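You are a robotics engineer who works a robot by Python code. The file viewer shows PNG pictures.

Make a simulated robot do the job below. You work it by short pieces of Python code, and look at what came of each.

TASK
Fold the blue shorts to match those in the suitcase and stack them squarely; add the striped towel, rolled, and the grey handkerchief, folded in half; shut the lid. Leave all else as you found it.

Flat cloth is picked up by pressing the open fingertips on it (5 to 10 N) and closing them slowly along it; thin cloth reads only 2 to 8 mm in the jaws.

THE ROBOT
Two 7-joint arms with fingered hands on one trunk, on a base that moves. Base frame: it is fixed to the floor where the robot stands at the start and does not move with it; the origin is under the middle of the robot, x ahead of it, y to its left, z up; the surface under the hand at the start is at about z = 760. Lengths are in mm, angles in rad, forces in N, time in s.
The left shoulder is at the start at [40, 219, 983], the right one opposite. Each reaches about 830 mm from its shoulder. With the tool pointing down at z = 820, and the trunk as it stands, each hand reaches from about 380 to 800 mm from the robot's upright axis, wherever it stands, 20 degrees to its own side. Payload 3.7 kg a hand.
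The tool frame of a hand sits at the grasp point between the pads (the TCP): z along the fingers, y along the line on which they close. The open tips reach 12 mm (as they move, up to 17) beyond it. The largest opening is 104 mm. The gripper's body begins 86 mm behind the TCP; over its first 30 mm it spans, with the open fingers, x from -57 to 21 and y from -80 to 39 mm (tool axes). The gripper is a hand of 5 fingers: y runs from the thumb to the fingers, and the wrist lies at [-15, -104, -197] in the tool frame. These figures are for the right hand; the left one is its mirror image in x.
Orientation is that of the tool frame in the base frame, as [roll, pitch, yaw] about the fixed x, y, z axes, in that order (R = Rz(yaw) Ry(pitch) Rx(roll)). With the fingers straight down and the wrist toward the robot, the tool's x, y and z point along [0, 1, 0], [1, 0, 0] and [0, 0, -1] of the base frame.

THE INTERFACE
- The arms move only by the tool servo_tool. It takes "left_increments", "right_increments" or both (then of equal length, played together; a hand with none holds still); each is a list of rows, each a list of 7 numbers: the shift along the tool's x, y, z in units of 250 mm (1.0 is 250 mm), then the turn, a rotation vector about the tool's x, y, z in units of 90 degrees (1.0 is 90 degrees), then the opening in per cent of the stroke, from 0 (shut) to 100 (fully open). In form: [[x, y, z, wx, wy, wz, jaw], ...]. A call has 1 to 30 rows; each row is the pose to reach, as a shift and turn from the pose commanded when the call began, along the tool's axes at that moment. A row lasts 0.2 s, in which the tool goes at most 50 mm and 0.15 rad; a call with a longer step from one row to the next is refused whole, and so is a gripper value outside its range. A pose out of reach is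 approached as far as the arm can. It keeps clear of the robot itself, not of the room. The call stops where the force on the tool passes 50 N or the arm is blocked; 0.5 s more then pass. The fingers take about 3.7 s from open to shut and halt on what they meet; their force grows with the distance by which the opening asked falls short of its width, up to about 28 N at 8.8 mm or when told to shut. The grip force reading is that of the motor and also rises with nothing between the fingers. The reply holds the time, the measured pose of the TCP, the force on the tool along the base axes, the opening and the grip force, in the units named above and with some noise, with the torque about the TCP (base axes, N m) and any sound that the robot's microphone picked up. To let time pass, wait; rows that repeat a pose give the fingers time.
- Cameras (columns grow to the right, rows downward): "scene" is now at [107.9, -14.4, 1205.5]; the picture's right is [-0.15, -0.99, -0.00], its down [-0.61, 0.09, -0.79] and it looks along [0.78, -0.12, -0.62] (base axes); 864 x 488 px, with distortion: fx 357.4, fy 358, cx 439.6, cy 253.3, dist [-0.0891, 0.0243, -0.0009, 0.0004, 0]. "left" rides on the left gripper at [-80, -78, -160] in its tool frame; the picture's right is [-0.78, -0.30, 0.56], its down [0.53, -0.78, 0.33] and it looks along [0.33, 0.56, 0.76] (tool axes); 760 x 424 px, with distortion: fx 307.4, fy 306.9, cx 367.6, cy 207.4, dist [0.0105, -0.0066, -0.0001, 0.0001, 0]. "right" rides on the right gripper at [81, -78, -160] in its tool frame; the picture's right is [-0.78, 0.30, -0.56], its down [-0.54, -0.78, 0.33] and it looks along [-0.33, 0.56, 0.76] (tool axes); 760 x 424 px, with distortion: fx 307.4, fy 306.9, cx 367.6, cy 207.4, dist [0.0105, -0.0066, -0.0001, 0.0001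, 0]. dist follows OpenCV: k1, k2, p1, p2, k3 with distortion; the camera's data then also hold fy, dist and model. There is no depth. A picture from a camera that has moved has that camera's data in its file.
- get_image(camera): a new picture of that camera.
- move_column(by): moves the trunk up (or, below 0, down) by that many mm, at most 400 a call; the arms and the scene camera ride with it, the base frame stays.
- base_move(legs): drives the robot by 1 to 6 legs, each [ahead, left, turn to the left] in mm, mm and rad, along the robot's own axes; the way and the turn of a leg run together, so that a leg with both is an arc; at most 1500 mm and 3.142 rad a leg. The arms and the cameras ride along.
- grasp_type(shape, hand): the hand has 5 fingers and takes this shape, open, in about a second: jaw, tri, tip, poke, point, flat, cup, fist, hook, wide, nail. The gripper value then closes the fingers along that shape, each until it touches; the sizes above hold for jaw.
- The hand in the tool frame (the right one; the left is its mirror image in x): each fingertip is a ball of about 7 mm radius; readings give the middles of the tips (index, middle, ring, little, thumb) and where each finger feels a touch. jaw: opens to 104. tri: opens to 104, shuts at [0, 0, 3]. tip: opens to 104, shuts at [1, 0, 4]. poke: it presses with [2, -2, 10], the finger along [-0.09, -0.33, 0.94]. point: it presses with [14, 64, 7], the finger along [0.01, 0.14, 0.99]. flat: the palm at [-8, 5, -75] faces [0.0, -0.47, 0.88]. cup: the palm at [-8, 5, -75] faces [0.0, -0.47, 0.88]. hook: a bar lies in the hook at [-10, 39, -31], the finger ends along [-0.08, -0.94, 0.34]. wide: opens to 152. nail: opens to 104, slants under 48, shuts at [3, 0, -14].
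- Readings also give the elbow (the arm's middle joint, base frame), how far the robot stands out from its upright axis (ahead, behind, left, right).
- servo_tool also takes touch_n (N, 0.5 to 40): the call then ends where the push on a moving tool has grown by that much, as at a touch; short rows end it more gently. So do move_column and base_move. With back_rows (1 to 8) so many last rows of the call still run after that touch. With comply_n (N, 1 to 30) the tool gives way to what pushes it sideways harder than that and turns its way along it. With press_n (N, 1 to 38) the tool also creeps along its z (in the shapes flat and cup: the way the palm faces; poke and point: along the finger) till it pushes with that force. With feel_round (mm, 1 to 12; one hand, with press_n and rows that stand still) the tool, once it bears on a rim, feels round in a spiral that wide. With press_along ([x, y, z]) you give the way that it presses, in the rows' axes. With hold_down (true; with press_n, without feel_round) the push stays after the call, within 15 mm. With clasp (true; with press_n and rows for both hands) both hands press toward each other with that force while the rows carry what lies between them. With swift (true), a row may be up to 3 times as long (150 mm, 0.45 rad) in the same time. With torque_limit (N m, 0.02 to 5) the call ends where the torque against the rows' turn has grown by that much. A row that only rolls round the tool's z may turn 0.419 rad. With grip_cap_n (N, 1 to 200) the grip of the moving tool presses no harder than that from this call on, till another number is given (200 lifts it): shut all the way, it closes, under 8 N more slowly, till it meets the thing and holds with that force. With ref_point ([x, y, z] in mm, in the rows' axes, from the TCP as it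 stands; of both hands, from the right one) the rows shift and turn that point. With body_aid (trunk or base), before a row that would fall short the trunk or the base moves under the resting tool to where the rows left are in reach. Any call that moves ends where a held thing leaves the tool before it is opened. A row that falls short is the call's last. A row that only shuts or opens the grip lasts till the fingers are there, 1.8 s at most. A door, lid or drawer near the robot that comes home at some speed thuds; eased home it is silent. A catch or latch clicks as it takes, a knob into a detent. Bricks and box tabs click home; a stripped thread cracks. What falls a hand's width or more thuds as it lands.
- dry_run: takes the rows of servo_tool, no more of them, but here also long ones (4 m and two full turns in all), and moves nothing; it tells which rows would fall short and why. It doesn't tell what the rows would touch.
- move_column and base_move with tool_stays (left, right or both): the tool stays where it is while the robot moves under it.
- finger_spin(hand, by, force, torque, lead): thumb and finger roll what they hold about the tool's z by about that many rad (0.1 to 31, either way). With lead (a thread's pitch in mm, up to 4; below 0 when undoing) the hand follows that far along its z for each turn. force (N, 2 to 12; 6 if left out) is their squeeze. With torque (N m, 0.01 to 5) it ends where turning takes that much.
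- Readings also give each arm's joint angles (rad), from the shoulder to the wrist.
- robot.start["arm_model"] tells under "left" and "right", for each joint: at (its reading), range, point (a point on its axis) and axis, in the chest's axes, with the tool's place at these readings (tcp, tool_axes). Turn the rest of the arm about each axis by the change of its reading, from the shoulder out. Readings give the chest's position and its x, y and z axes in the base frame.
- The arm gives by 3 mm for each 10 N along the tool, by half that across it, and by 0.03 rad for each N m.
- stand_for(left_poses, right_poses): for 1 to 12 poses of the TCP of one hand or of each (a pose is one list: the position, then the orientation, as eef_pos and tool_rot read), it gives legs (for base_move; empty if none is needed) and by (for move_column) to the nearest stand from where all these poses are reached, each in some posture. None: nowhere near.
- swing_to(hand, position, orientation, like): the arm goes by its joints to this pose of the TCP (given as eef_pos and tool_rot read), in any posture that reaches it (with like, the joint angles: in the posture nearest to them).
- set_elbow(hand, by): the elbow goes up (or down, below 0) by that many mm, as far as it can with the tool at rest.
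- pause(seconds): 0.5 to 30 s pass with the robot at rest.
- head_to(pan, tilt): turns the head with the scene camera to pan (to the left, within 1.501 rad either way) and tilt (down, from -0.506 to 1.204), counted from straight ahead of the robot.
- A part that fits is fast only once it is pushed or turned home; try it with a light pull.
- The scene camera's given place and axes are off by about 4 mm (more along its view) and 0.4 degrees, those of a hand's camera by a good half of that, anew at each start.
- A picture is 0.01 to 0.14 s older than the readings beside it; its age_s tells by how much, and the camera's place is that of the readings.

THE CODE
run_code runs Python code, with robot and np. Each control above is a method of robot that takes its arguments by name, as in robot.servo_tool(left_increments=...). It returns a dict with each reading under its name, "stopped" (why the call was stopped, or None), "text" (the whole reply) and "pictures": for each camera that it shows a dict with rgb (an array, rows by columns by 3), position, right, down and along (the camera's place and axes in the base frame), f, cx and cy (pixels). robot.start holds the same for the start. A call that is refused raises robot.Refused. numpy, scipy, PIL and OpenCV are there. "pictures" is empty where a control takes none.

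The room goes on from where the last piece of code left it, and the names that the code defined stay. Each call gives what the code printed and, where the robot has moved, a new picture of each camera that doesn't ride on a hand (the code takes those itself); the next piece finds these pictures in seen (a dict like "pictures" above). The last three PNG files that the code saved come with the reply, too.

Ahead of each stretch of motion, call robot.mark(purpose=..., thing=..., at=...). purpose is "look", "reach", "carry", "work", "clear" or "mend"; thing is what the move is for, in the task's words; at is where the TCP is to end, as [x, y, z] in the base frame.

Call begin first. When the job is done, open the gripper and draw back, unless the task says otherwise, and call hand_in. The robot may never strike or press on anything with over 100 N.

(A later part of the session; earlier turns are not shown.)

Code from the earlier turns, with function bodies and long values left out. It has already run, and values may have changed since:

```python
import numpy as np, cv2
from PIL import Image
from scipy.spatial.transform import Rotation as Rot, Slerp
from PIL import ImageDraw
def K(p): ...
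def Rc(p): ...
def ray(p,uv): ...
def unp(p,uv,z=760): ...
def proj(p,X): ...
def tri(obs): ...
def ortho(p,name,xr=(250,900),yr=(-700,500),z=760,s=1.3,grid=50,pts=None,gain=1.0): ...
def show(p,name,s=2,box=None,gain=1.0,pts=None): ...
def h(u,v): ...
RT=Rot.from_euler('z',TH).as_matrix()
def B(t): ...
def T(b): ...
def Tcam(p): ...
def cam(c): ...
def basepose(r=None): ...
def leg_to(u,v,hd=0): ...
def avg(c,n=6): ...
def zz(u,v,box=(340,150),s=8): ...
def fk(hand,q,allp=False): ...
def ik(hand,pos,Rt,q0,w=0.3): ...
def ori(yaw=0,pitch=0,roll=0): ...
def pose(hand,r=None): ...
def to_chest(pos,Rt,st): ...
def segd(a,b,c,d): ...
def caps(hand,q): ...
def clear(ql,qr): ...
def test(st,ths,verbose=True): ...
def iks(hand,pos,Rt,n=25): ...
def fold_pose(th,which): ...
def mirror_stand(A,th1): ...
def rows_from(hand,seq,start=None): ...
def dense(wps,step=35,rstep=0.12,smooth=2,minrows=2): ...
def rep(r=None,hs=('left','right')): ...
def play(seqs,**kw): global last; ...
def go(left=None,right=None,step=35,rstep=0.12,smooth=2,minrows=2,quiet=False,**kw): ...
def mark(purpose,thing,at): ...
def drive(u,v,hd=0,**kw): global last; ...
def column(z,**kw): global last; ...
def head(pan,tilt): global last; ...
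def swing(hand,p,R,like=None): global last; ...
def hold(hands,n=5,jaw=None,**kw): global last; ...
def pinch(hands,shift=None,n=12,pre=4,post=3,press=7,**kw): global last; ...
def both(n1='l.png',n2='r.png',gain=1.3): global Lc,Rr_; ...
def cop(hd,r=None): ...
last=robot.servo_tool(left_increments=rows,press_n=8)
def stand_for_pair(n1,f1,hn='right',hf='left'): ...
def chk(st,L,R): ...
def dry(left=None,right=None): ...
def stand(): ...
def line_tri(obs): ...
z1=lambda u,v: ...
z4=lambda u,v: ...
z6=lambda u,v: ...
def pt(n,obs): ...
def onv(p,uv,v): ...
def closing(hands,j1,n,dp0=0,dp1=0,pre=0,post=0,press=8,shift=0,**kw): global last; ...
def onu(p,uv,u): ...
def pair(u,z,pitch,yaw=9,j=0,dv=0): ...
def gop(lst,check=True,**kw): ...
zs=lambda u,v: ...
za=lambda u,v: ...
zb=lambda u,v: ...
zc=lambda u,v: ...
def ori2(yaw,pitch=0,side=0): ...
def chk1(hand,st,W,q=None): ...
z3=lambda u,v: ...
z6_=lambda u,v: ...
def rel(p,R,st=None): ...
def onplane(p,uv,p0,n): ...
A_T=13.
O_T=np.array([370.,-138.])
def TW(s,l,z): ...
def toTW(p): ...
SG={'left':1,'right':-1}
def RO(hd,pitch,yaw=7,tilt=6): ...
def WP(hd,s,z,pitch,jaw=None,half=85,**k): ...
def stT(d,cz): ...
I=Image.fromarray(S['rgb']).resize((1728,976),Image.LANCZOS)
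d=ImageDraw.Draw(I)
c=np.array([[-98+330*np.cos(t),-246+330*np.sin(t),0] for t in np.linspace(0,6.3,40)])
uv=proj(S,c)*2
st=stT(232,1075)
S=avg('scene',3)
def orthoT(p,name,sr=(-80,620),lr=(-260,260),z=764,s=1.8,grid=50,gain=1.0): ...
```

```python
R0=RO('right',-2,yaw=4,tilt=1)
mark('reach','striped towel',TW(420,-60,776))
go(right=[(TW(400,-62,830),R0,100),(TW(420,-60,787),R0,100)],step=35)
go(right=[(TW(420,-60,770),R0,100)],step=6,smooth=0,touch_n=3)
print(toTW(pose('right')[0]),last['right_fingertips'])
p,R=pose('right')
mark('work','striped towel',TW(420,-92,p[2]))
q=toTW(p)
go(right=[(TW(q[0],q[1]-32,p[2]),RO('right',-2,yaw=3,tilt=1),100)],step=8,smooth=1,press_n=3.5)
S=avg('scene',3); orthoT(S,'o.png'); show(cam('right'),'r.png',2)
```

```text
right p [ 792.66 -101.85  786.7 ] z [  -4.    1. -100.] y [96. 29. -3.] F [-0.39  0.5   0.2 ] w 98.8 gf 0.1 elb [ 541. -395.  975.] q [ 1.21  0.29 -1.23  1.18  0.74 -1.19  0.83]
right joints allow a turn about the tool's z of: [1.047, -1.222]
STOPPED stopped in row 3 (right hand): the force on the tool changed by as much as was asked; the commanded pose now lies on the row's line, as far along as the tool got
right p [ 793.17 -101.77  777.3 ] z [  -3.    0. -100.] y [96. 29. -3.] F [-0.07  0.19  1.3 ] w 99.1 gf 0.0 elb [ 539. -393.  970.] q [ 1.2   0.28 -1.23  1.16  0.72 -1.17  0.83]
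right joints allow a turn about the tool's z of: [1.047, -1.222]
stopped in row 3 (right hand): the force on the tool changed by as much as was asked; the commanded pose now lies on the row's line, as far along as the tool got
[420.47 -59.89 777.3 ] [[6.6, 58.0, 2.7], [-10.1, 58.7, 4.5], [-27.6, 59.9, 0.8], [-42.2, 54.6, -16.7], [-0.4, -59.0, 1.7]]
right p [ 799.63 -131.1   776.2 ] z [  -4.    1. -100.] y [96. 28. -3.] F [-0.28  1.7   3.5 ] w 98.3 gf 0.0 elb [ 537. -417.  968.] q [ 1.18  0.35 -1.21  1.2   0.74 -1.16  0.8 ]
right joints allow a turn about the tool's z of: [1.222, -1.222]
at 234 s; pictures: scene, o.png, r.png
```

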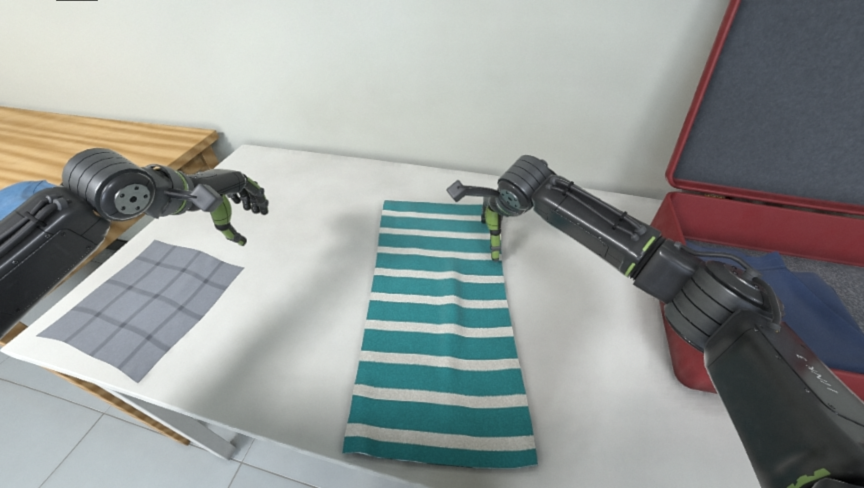

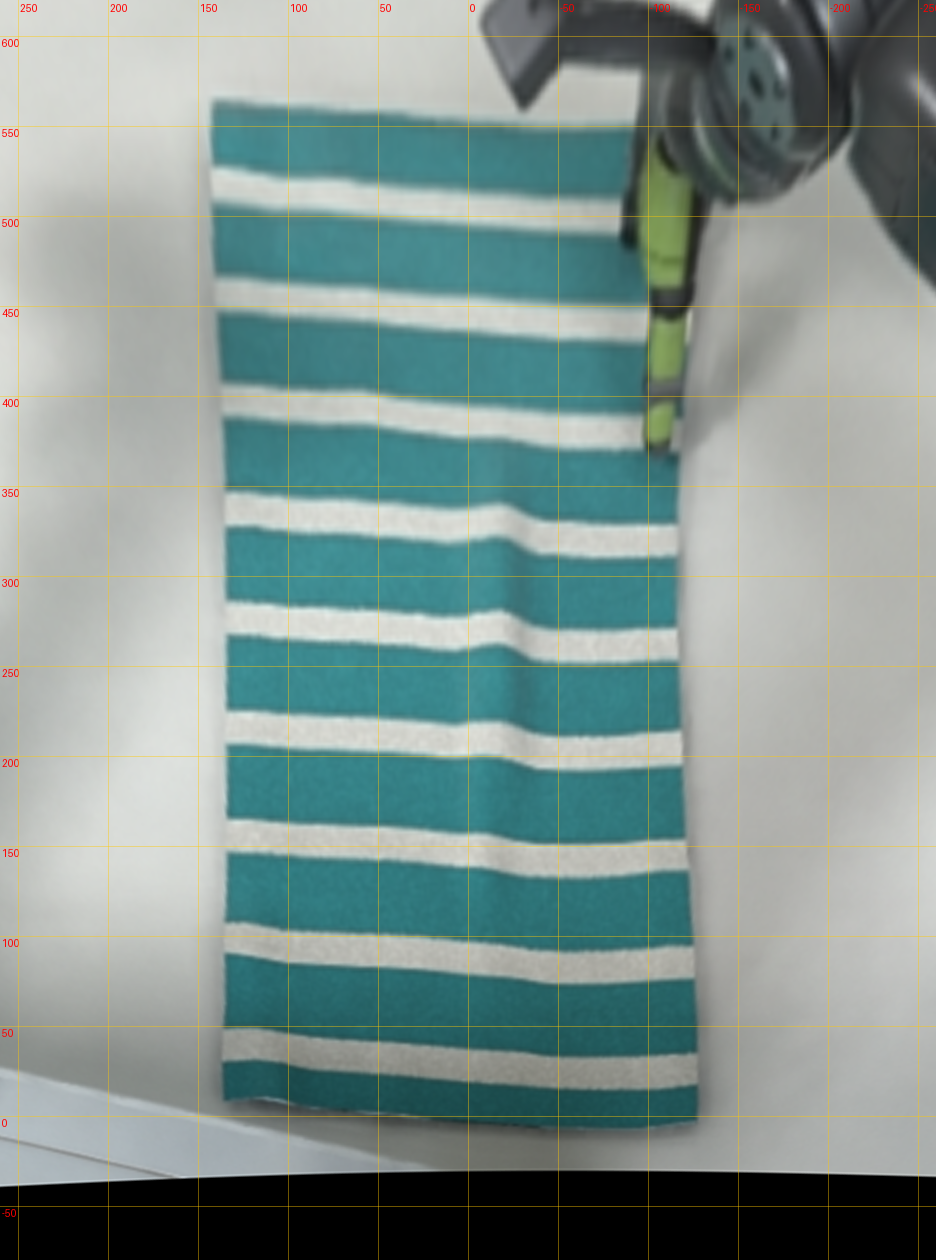

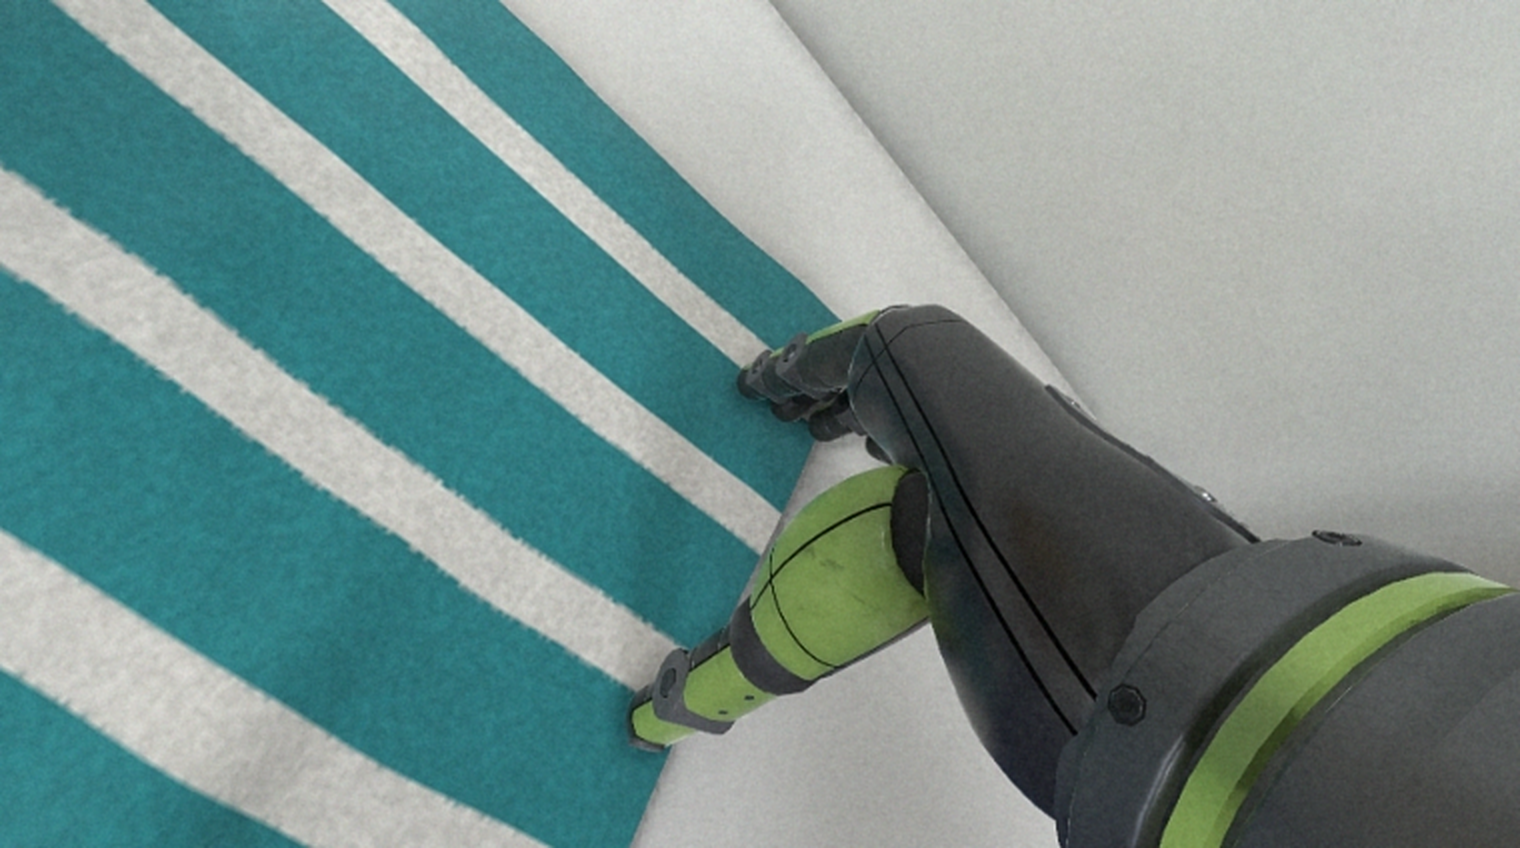

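```python
R0=RO('right',-2,yaw=4,tilt=1)
mark('work','striped towel',TW(245,-88,776))
go(right=[(TW(410,-90,800),R0,100),(TW(260,-74,800),R0,100),(TW(245,-72,784),R0,100)],step=35,smooth=1,quiet=True)
go(right=[(TW(245,-72,776.5),R0,100),(TW(245,-88,776),R0,100),(TW(245,-92,800),R0,100)],step=8,smooth=1,quiet=True)
st=stT(470,1075)
# hands go to their places relative to the chest, then the base backs off
dd=470-232
mark('reach','striped towel',TW(15,10,840))
go(left=[(TW(dd+15,105,845),RO('left',0),55)],right=[(TW(dd+15,-85,845),RO('right',0),55)],step=40)
drive(st[0],st[1],A_T)
print(toTW(pose('left')[0]),toTW(pose('right')[0]))
S=avg('scene',3); orthoT(S,'o.png'); both()
```

```text
left p [593.22  21.88 844.6 ] z [  2. -10. -99.] y [99. 10.  1.] F [-0.13  0.06  0.1 ] w 57.0 gf 0.0 elb [311. 261. 938.] q [ 0.97  0.66 -0.98  2.07  0.7  -1.52  1.02]
right p [ 636.35 -164.31  845.6 ] z [ -2.  11. -99.] y [94. 34.  2.] F [-0.23  0.34 -0.3 ] w 56.7 gf 0.2 elb [ 510. -517.  965.] q [ 1.09  0.68 -1.13  2.07  0.73 -1.47  1.15]
left joints allow a turn about the tool's z of: [3.84, -1.92]
right joints allow a turn about the tool's z of: [1.92, -3.84]
base -86.4 -240.0 12.7 None
[ 14.64 101.1  842.9 ] [ 12.02 -89.72 843.7 ]
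at 243 s; pictures: scene, o.png, l.png, r.png
```

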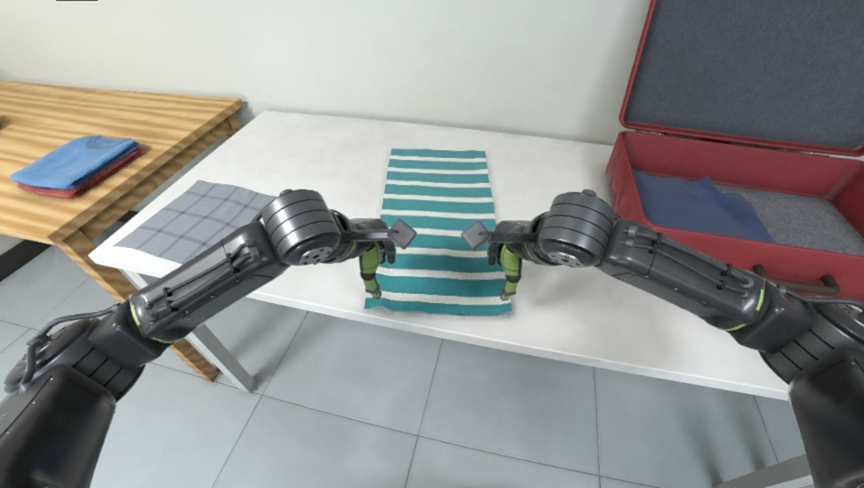

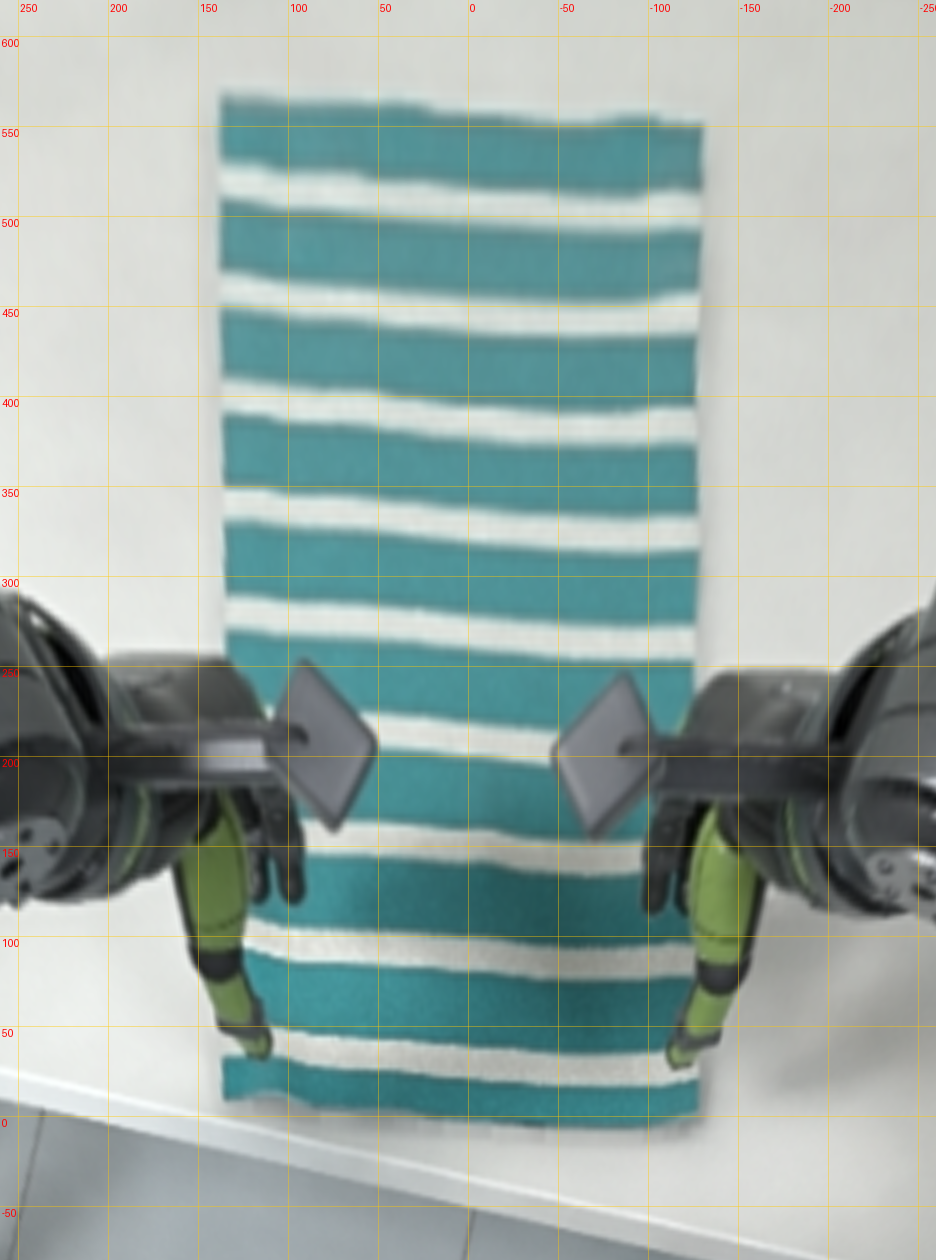

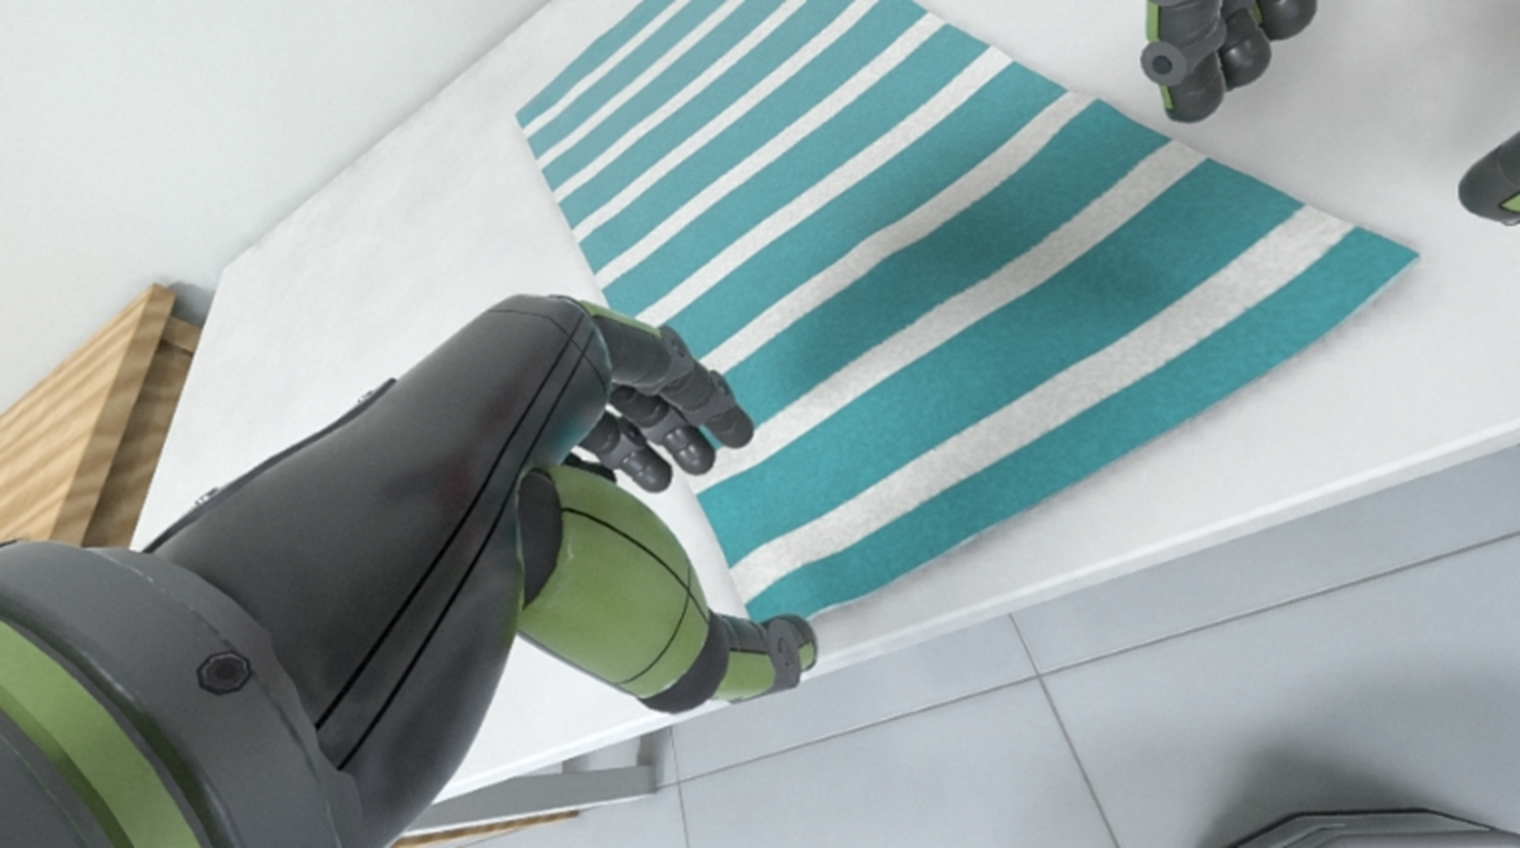

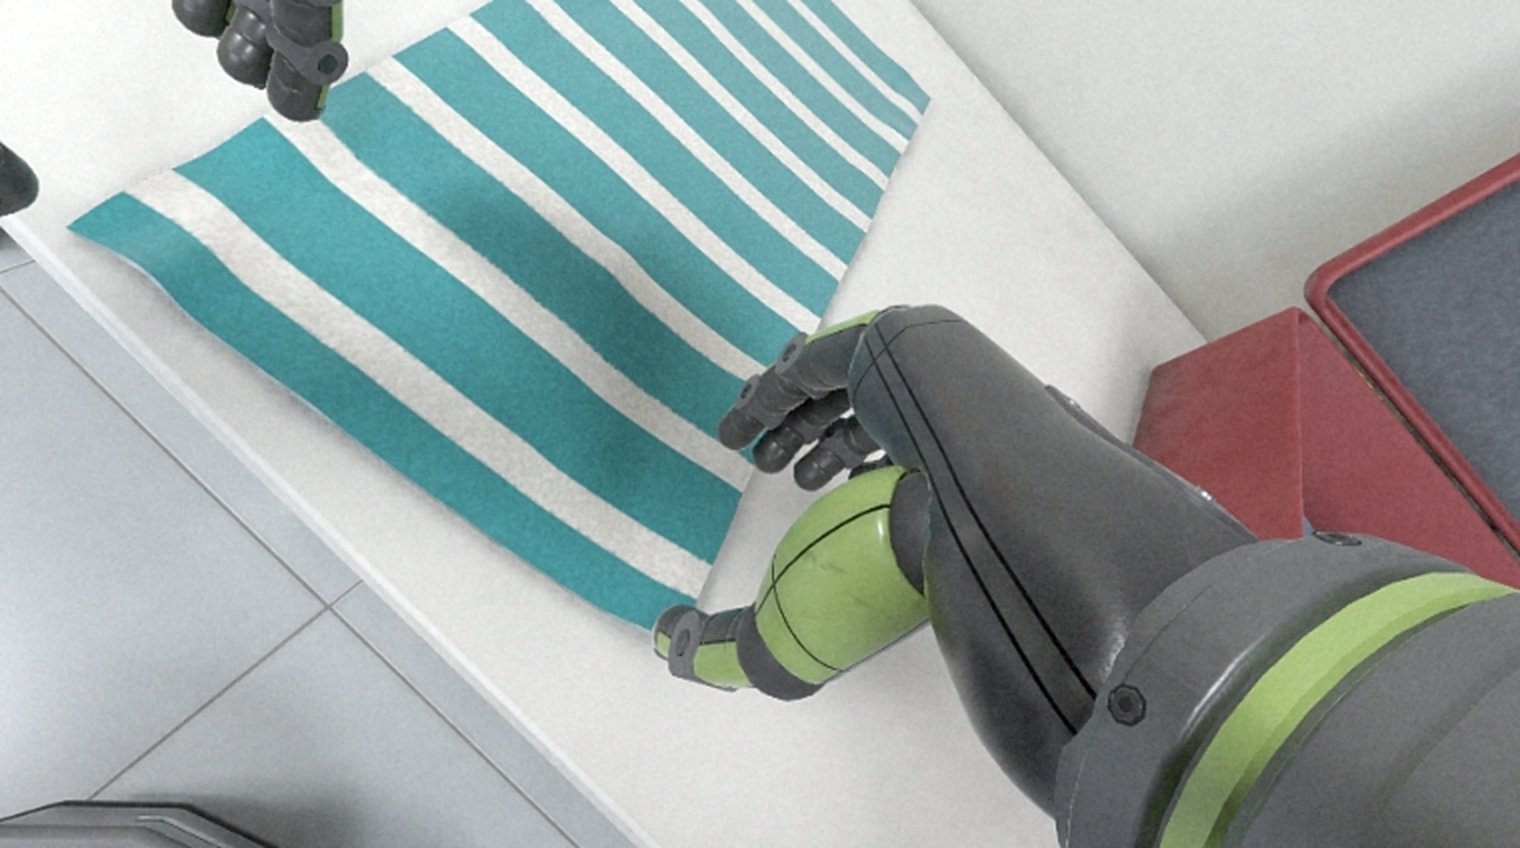

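```python
a=orthoT(Lc,None,(-70,130),(-180,180),764,3.6,25); b=orthoT(Rr_,None,(-70,130),(-180,180),764,3.6,25)
I=Image.new('RGB',(a.width,a.height*2)); I.paste(a,(0,0)); I.paste(b,(0,a.height)); I.save('o.png')
print(last['left_fingertips'],last['right_fingertips'])
```

```text
[[-6.3, 34.5, 3.7], [11.4, 34.9, 3.7], [28.3, 35.8, -0.3], [42.8, 38.5, -11.9], [0.4, -35.8, 3.4]] [[5.7, 35.8, 3.7], [-11.1, 35.1, 3.9], [-28.5, 36.5, 0.8], [-41.6, 37.8, -13.3], [-0.5, -36.3, 3.1]]
at 243 s; pictures: o.png
```

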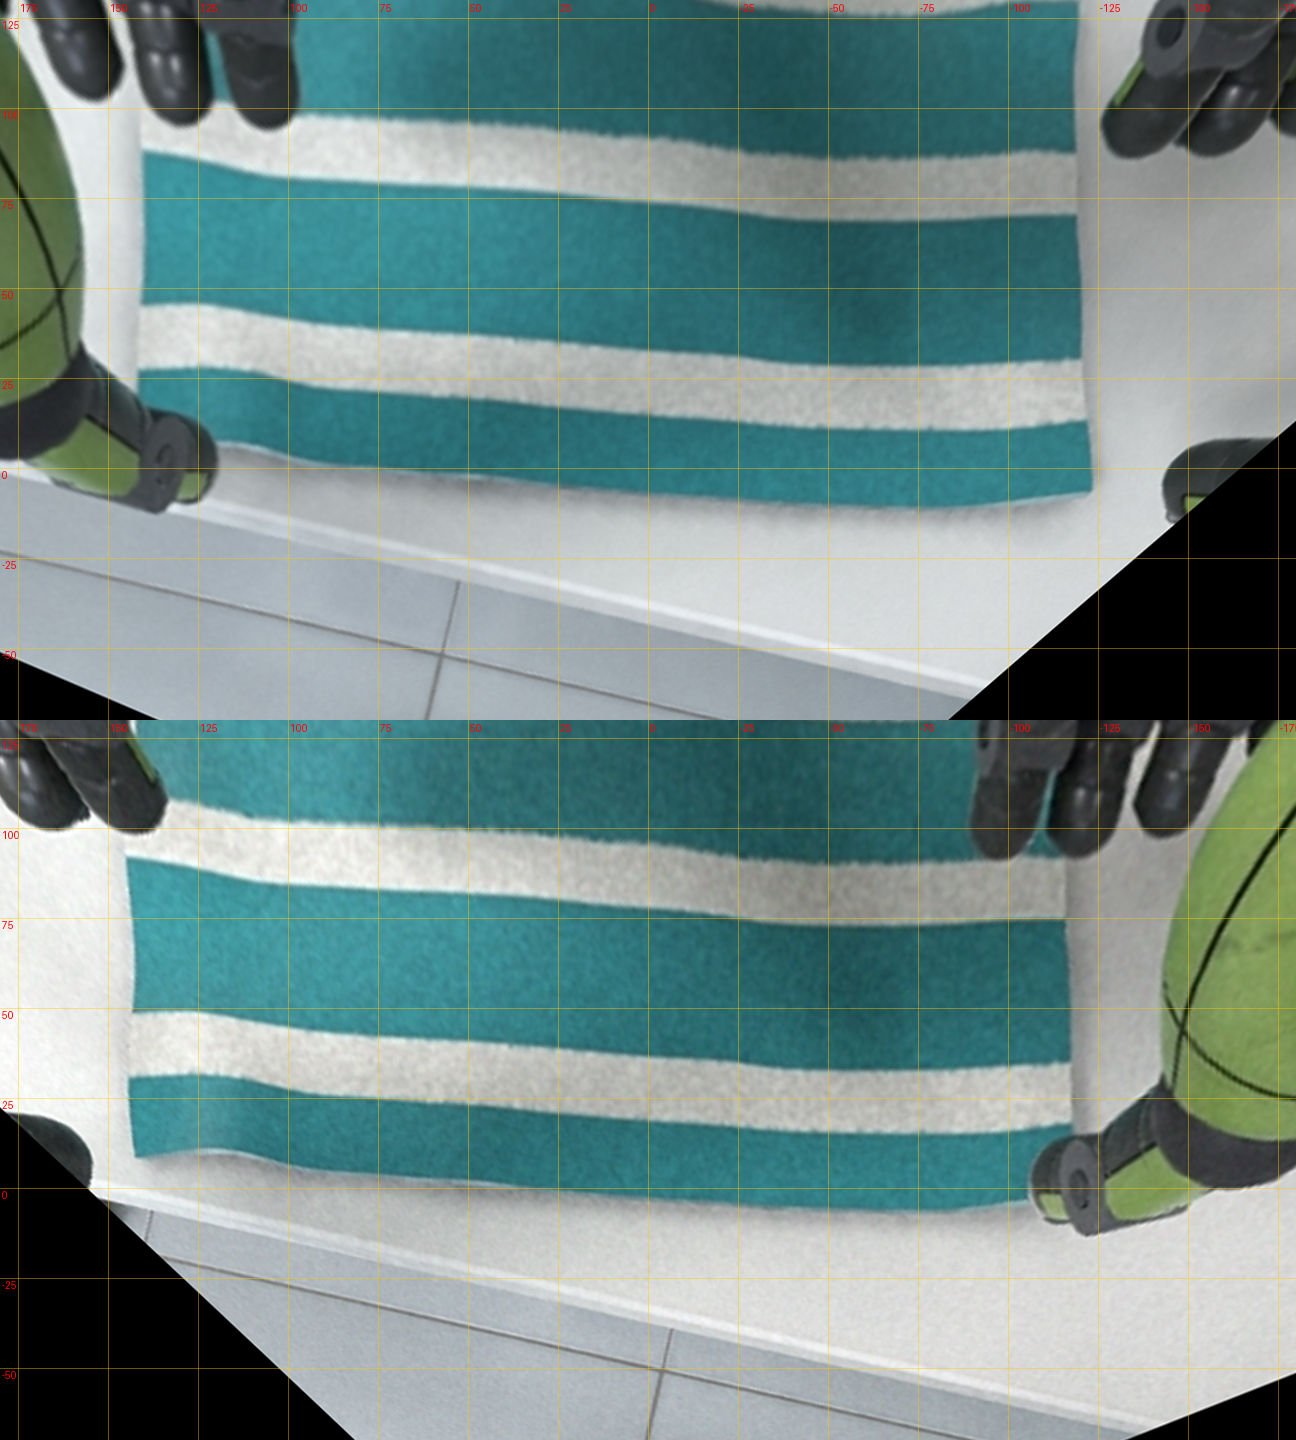

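```python
LAT={'left':92.,'right':-72.}; DS={'left':1.,'right':-7.}; ZT={'left':757.,'right':759.4}
HS=('left','right')
def W2(hd,s,z,pitch,jaw=None,dl=0):
    """s from the towel's near edge, z = TCP height over the table"""
    return (TW(s+DS[hd],LAT[hd]+SG[hd]*dl,ZT[hd]+z),RO(hd,pitch),jaw)
def go2(L,hands=HS,**kw):
    r=go(**{hd:[W2(hd,*x) for x in L] for hd in hands},quiet=True,**kw); st2(); return r
def st2():
    if last['stopped']: print('STOP',last['stopped'][:140])
    for hd in HS:
        p,R=pose(hd); q=toTW(p); tips=np.array(last[hd+'_fingertips']); w=[toTW(p+R@t)-[DS[hd],0,ZT[hd]] for t in tips]
        F=RT.T@np.array(last[hd+'_wrist_force'])
        print(hd,'tcp',(q-[DS[hd],0,ZT[hd]]).round(1),'thumb',w[4].round(1),'idx',w[0].round(1),'mid',w[1].round(1),'F',F.round(1),'w',last[hd+'_gripper_width'] if hd+'_gripper_width' in last else '', {k[len(hd)+1:]:v for k,v in last.items() if k.startswith(hd) and ('touch' in k or 'grip' in k)})
print([k for k in last.keys()])
mark('reach','striped towel',W2('right',18,14,6)[0])
go2([(18,28,6,45)],step=25)
go2([(18,8,6,45)],step=6,smooth=0,touch_n=2.5)
both()
```

```text
['stopped', 'text', 'time_s', 'left_eef_pos', 'left_tool_rot', 'left_wrist_force', 'left_ft_torque', 'left_grip_width', 'left_finger_force', 'left_shape', 'left_fingertips', 'left_joint angles', 'left_elbow', 'right_eef_pos', 'right_tool_rot', 'right_wrist_force', 'right_ft_torque', 'right_grip_width', 'right_finger_force', 'right_shape', 'right_fingertips', 'right_joint angles', 'right_elbow', 'trunk travel left (down, up)', 'robot x, y, heading', 'stands out', 'chest position', 'chest axes', 'head pan, tilt', 'pictures']
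left tcp [16.  92.2 29. ] thumb [-14.2  95.7  22. ] idx [44.4 81.6 29.7] mid [48.8 99.2 27.3] F [-0.2 -0.1  0.1] w  {'grip_width': 47.0}
right tcp [ 15.9 -71.6  29. ] thumb [-14.4 -74.9  22.3] idx [ 46.5 -62.   29.3] mid [ 48.7 -78.4  28.4] F [ 0.   0.5 -0.5] w  {'grip_width': 47.0}
STOP stopped in row 4 (right hand): the force on the tool changed by as much as was asked; the commanded pose now lies on the row's line, as far 
left tcp [17.4 92.  16.6] thumb [-14.3  95.4  10.3] idx [45.9 81.7 17.3] mid [50.1 99.3 14.8] F [0.  0.2 0.6] w  {'grip_width': 47.2, 'touch': [None, None, None, None, [4.8, -34.1, 10.8]]}
right tcp [ 17.7 -71.6  17. ] thumb [-12.7 -75.2  10.7] idx [ 48.2 -61.8  17. ] mid [ 50.5 -78.1  16. ] F [0.1 0.6 0.8] w  {'grip_width': 47.2, 'touch': [None, None, None, None, [-5.8, -33.7, 11.2]]}
at 245 s; pictures: scene, l.png, r.png
```

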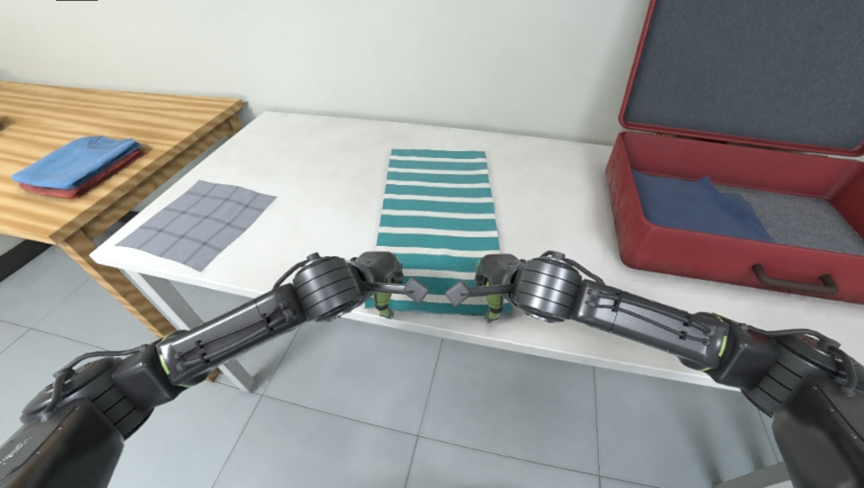

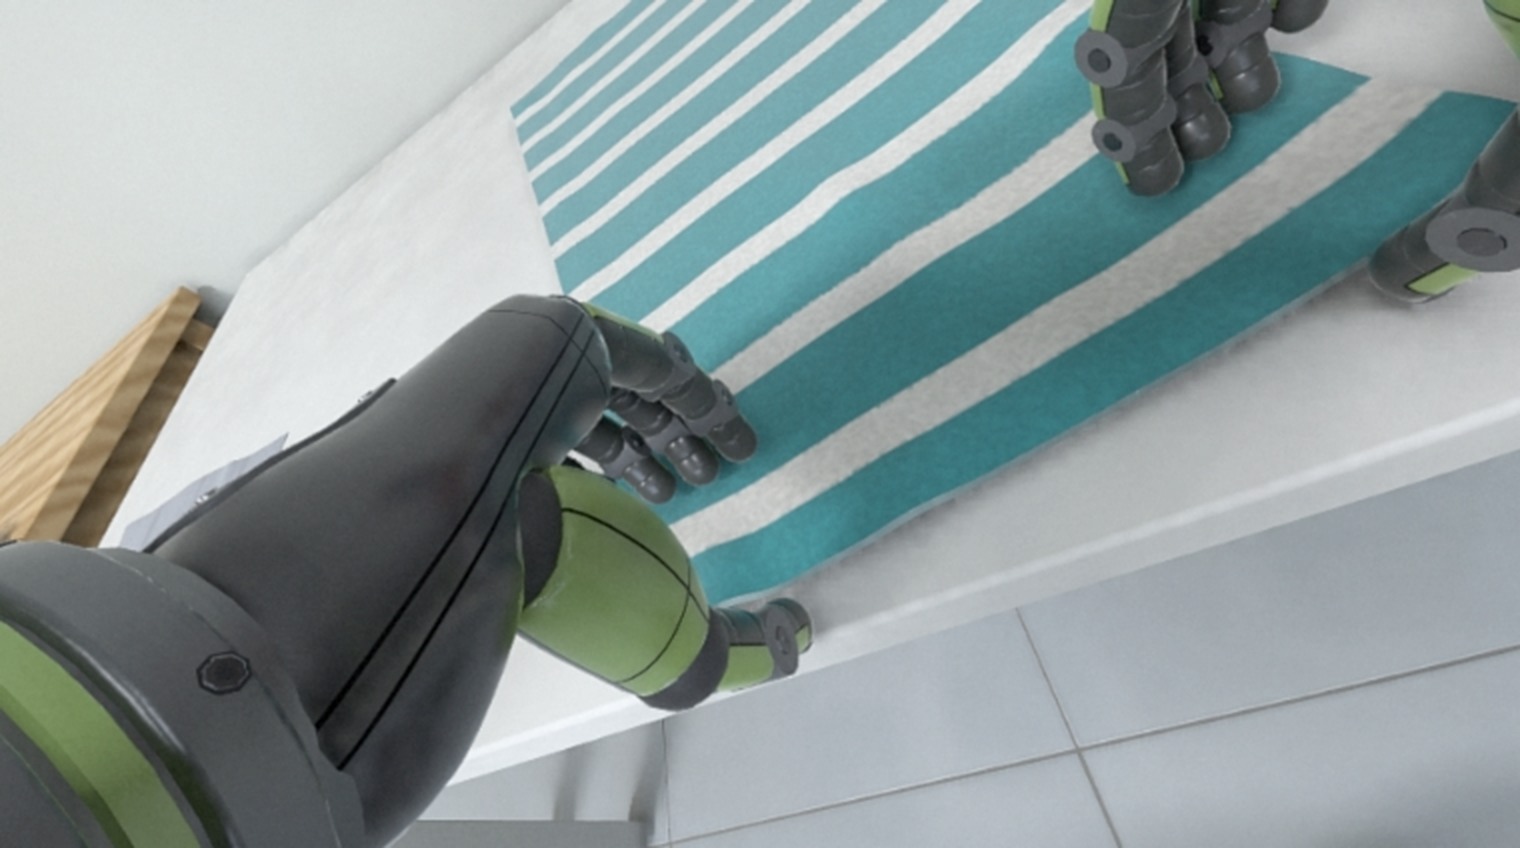

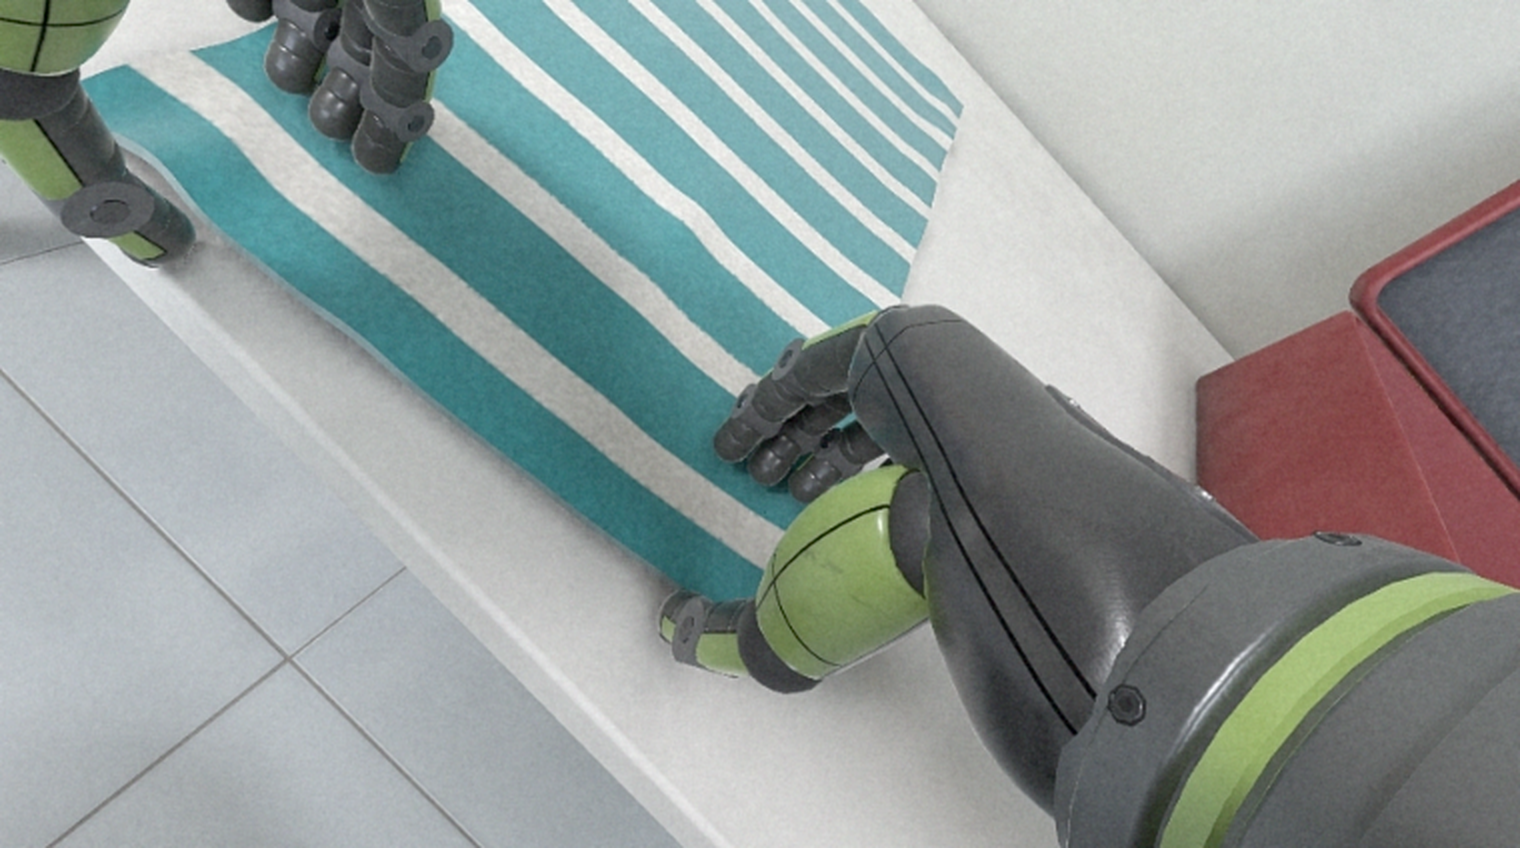

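```python
def cur(hd):
    q=toTW(pose(hd)[0]); return q-[DS[hd],0,ZT[hd]]
def gorel(L,hands=HS,**kw):
    """L: (ds,dz,pitch,jaw) relative to each hand's present place"""
    c={hd:cur(hd) for hd in hands}
    r=go(**{hd:[W2(hd,c[hd][0]+x[0],c[hd][2]+x[1],*x[2:]) for x in L] for hd in hands},quiet=True,**kw); st2(); return r
def duo(gain=1.0,box=(180,0,760,424)):
    global Lc,Rr_
    Lc=cam('left');Rr_=cam('right')
    a=Image.fromarray(Lc['rgb']).crop((250,0,760,424)).resize((918,763),Image.LANCZOS); b=Image.fromarray(Rr_['rgb']).crop((0,0,510,424)).resize((918,763),Image.LANCZOS)
    I=Image.new('RGB',(1846,763)); I.paste(a,(0,0)); I.paste(b,(928,0))
    if gain!=1: I=Image.fromarray((255*(np.array(I)/255.)**(1/gain)).astype(np.uint8))
    I.save('d.png')
mark('reach','striped towel',W2('right',37,14,9)[0])
gorel([(11,-1,7.5,24)],minrows=8,smooth=0,press_n=4.5)
duo()
```

```text
left tcp [29.2 91.2 12.2] thumb [21.3 91.8 12.4] idx [43.  83.8 11.4] mid [48.7 99.4 10.7] F [ 0.1 -0.1  2.8] w  {'grip_width': 22.1}
right tcp [ 29.3 -71.9  13.8] thumb [ 17.7 -71.9  11.6] idx [ 44.7 -64.3  14.2] mid [ 48.7 -79.9  11.7] F [-0.3  0.8  3.4] w  {'grip_width': 23.2}
at 248 s; pictures: scene, d.png
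```

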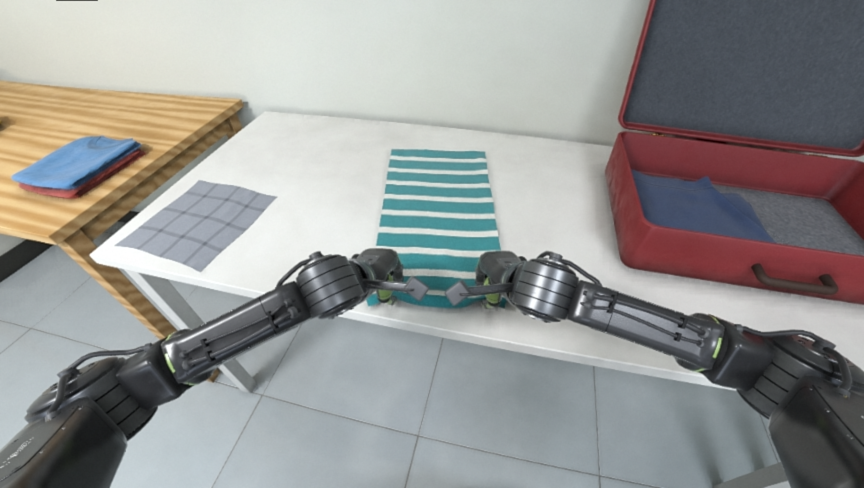

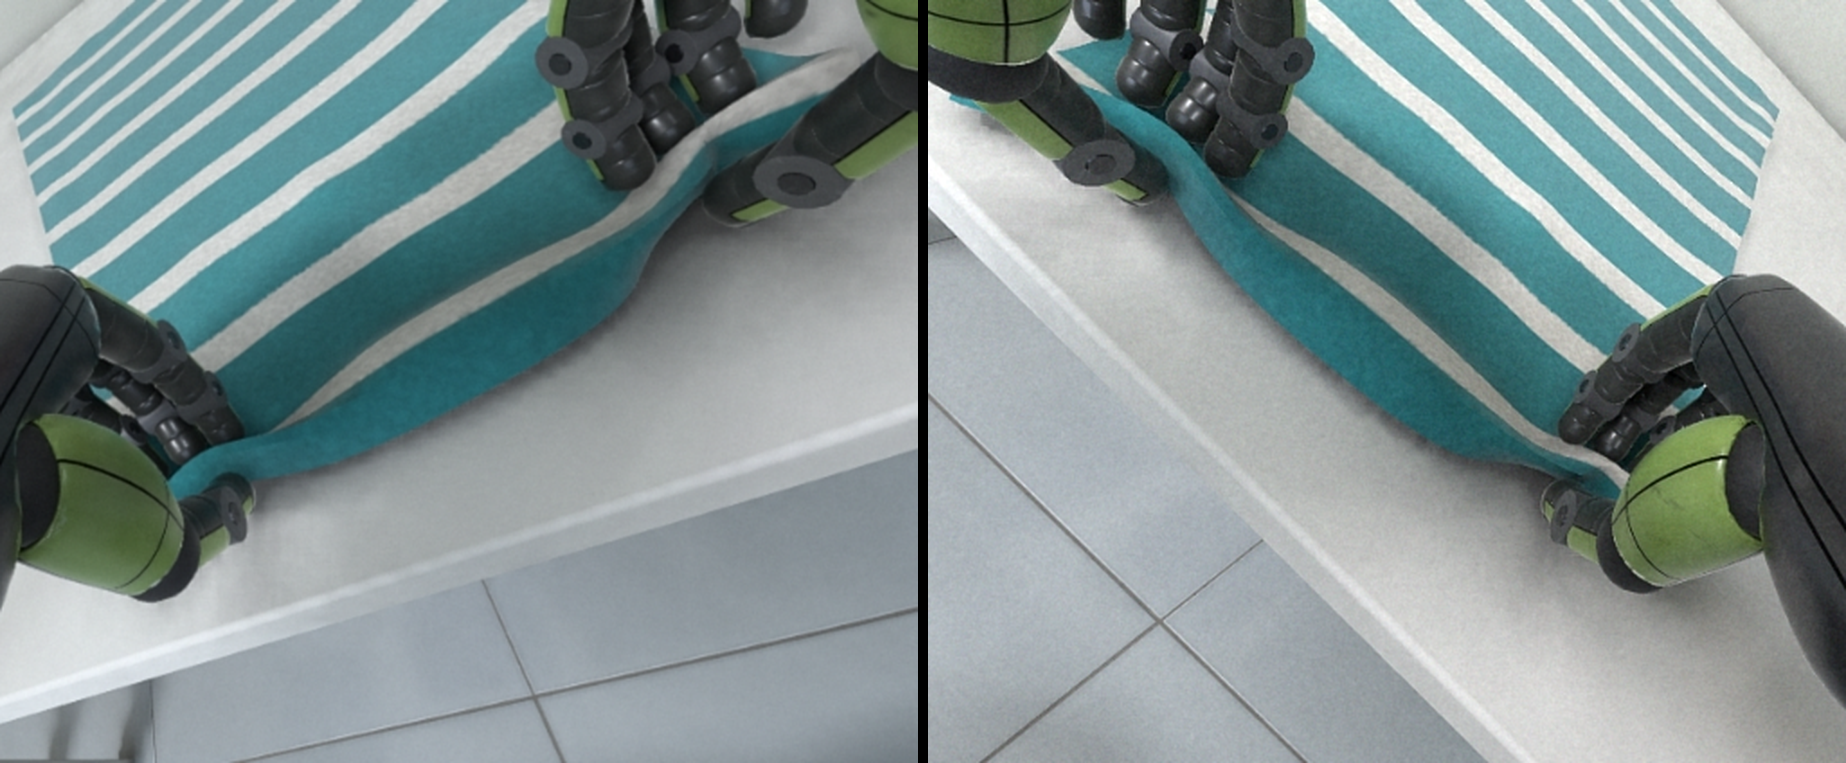

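```python
gorel([(5,0,8,0),(5,0,8,0)],minrows=7,smooth=0,press_n=4)
print(last['left_finger_force'],last['right_finger_force'])
mark('work','striped towel',W2('right',82,30,-30)[0])
go2([(40,30,0,0,2),(60,38,-18,0,3),(84,32,-32,0,3)],step=10,rstep=0.08,smooth=1)
duo()
```

```text
left tcp [34.3 91.2 13.6] thumb [31.6 89.2 13.1] idx [46.3 83.  12.4] mid [ 46.  100.9  10.8] F [ 0.8 -0.9  4.3] w  {'grip_width': 7.0}
right tcp [ 34.2 -72.8  14.6] thumb [ 29.9 -69.8  14.5] idx [ 44.3 -61.2  12.3] mid [ 45.9 -81.1  12.7] F [-0.   0.1  5. ] w  {'grip_width': 6.8}
27.7 28.6
left tcp [83.8 96.6 29.8] thumb [80.8 90.7 30.6] idx [90.8 80.6 22.7] mid [ 88.5 106.7  23.7] F [ 0.6 -0.9  0.4] w  {'grip_width': 2.7}
right tcp [ 83.9 -73.8  29.5] thumb [ 81.9 -71.8  30.6] idx [ 87.6 -57.6  25.6] mid [ 92.4 -83.   20.6] F [-0.3  1.4  0.1] w  {'grip_width': 4.1}
at 253 s; pictures: scene, d.png
```

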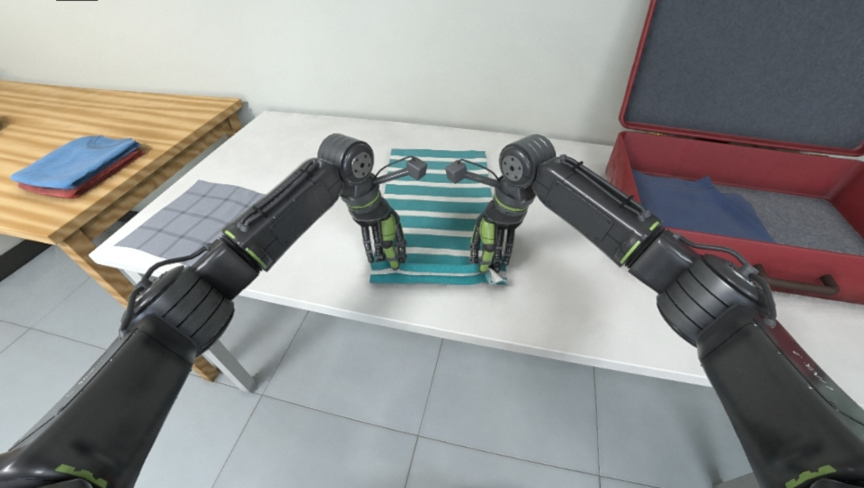

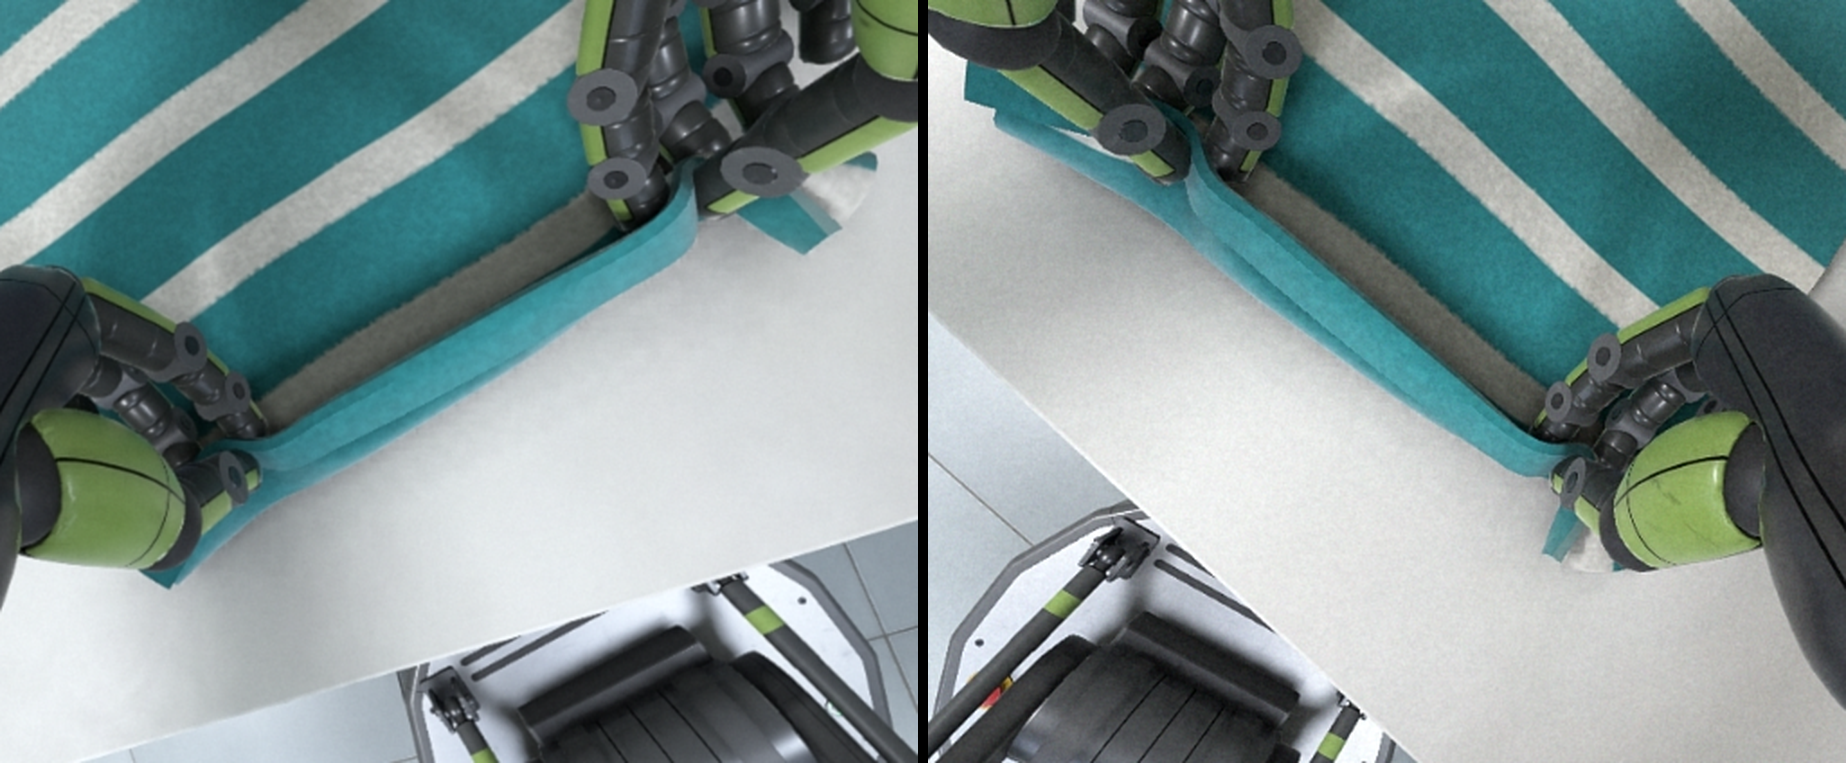

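```python
S=avg('scene',4)
def zs(box=(330,220,550,330),s=8,name='s.png',p=None,gain=1.0):
    p=p or S
    I=Image.fromarray(p['rgb']).crop(box).resize(((box[2]-box[0])*s,(box[3]-box[1])*s),Image.BICUBIC)
    if gain!=1: I=Image.fromarray((255*(np.array(I)/255.)**(1/gain)).astype(np.uint8))
    I.save(name)
zs((340,225,540,305),8)
a=orthoT(Lc,None,(0,200),(-180,180),775,3.6,25); b=orthoT(Rr_,None,(0,200),(-180,180),775,3.6,25)
I=Image.new('RGB',(a.width,a.height*2)); I.paste(a,(0,0)); I.paste(b,(0,a.height)); I.save('o.png')
print(toTW(T(Lc['position'])) if 0 else '', toTW(T(np.array(Lc['position']))))
```

```text
[133.24 195.38 973.4 ]
at 253 s; pictures: s.png, o.png
```

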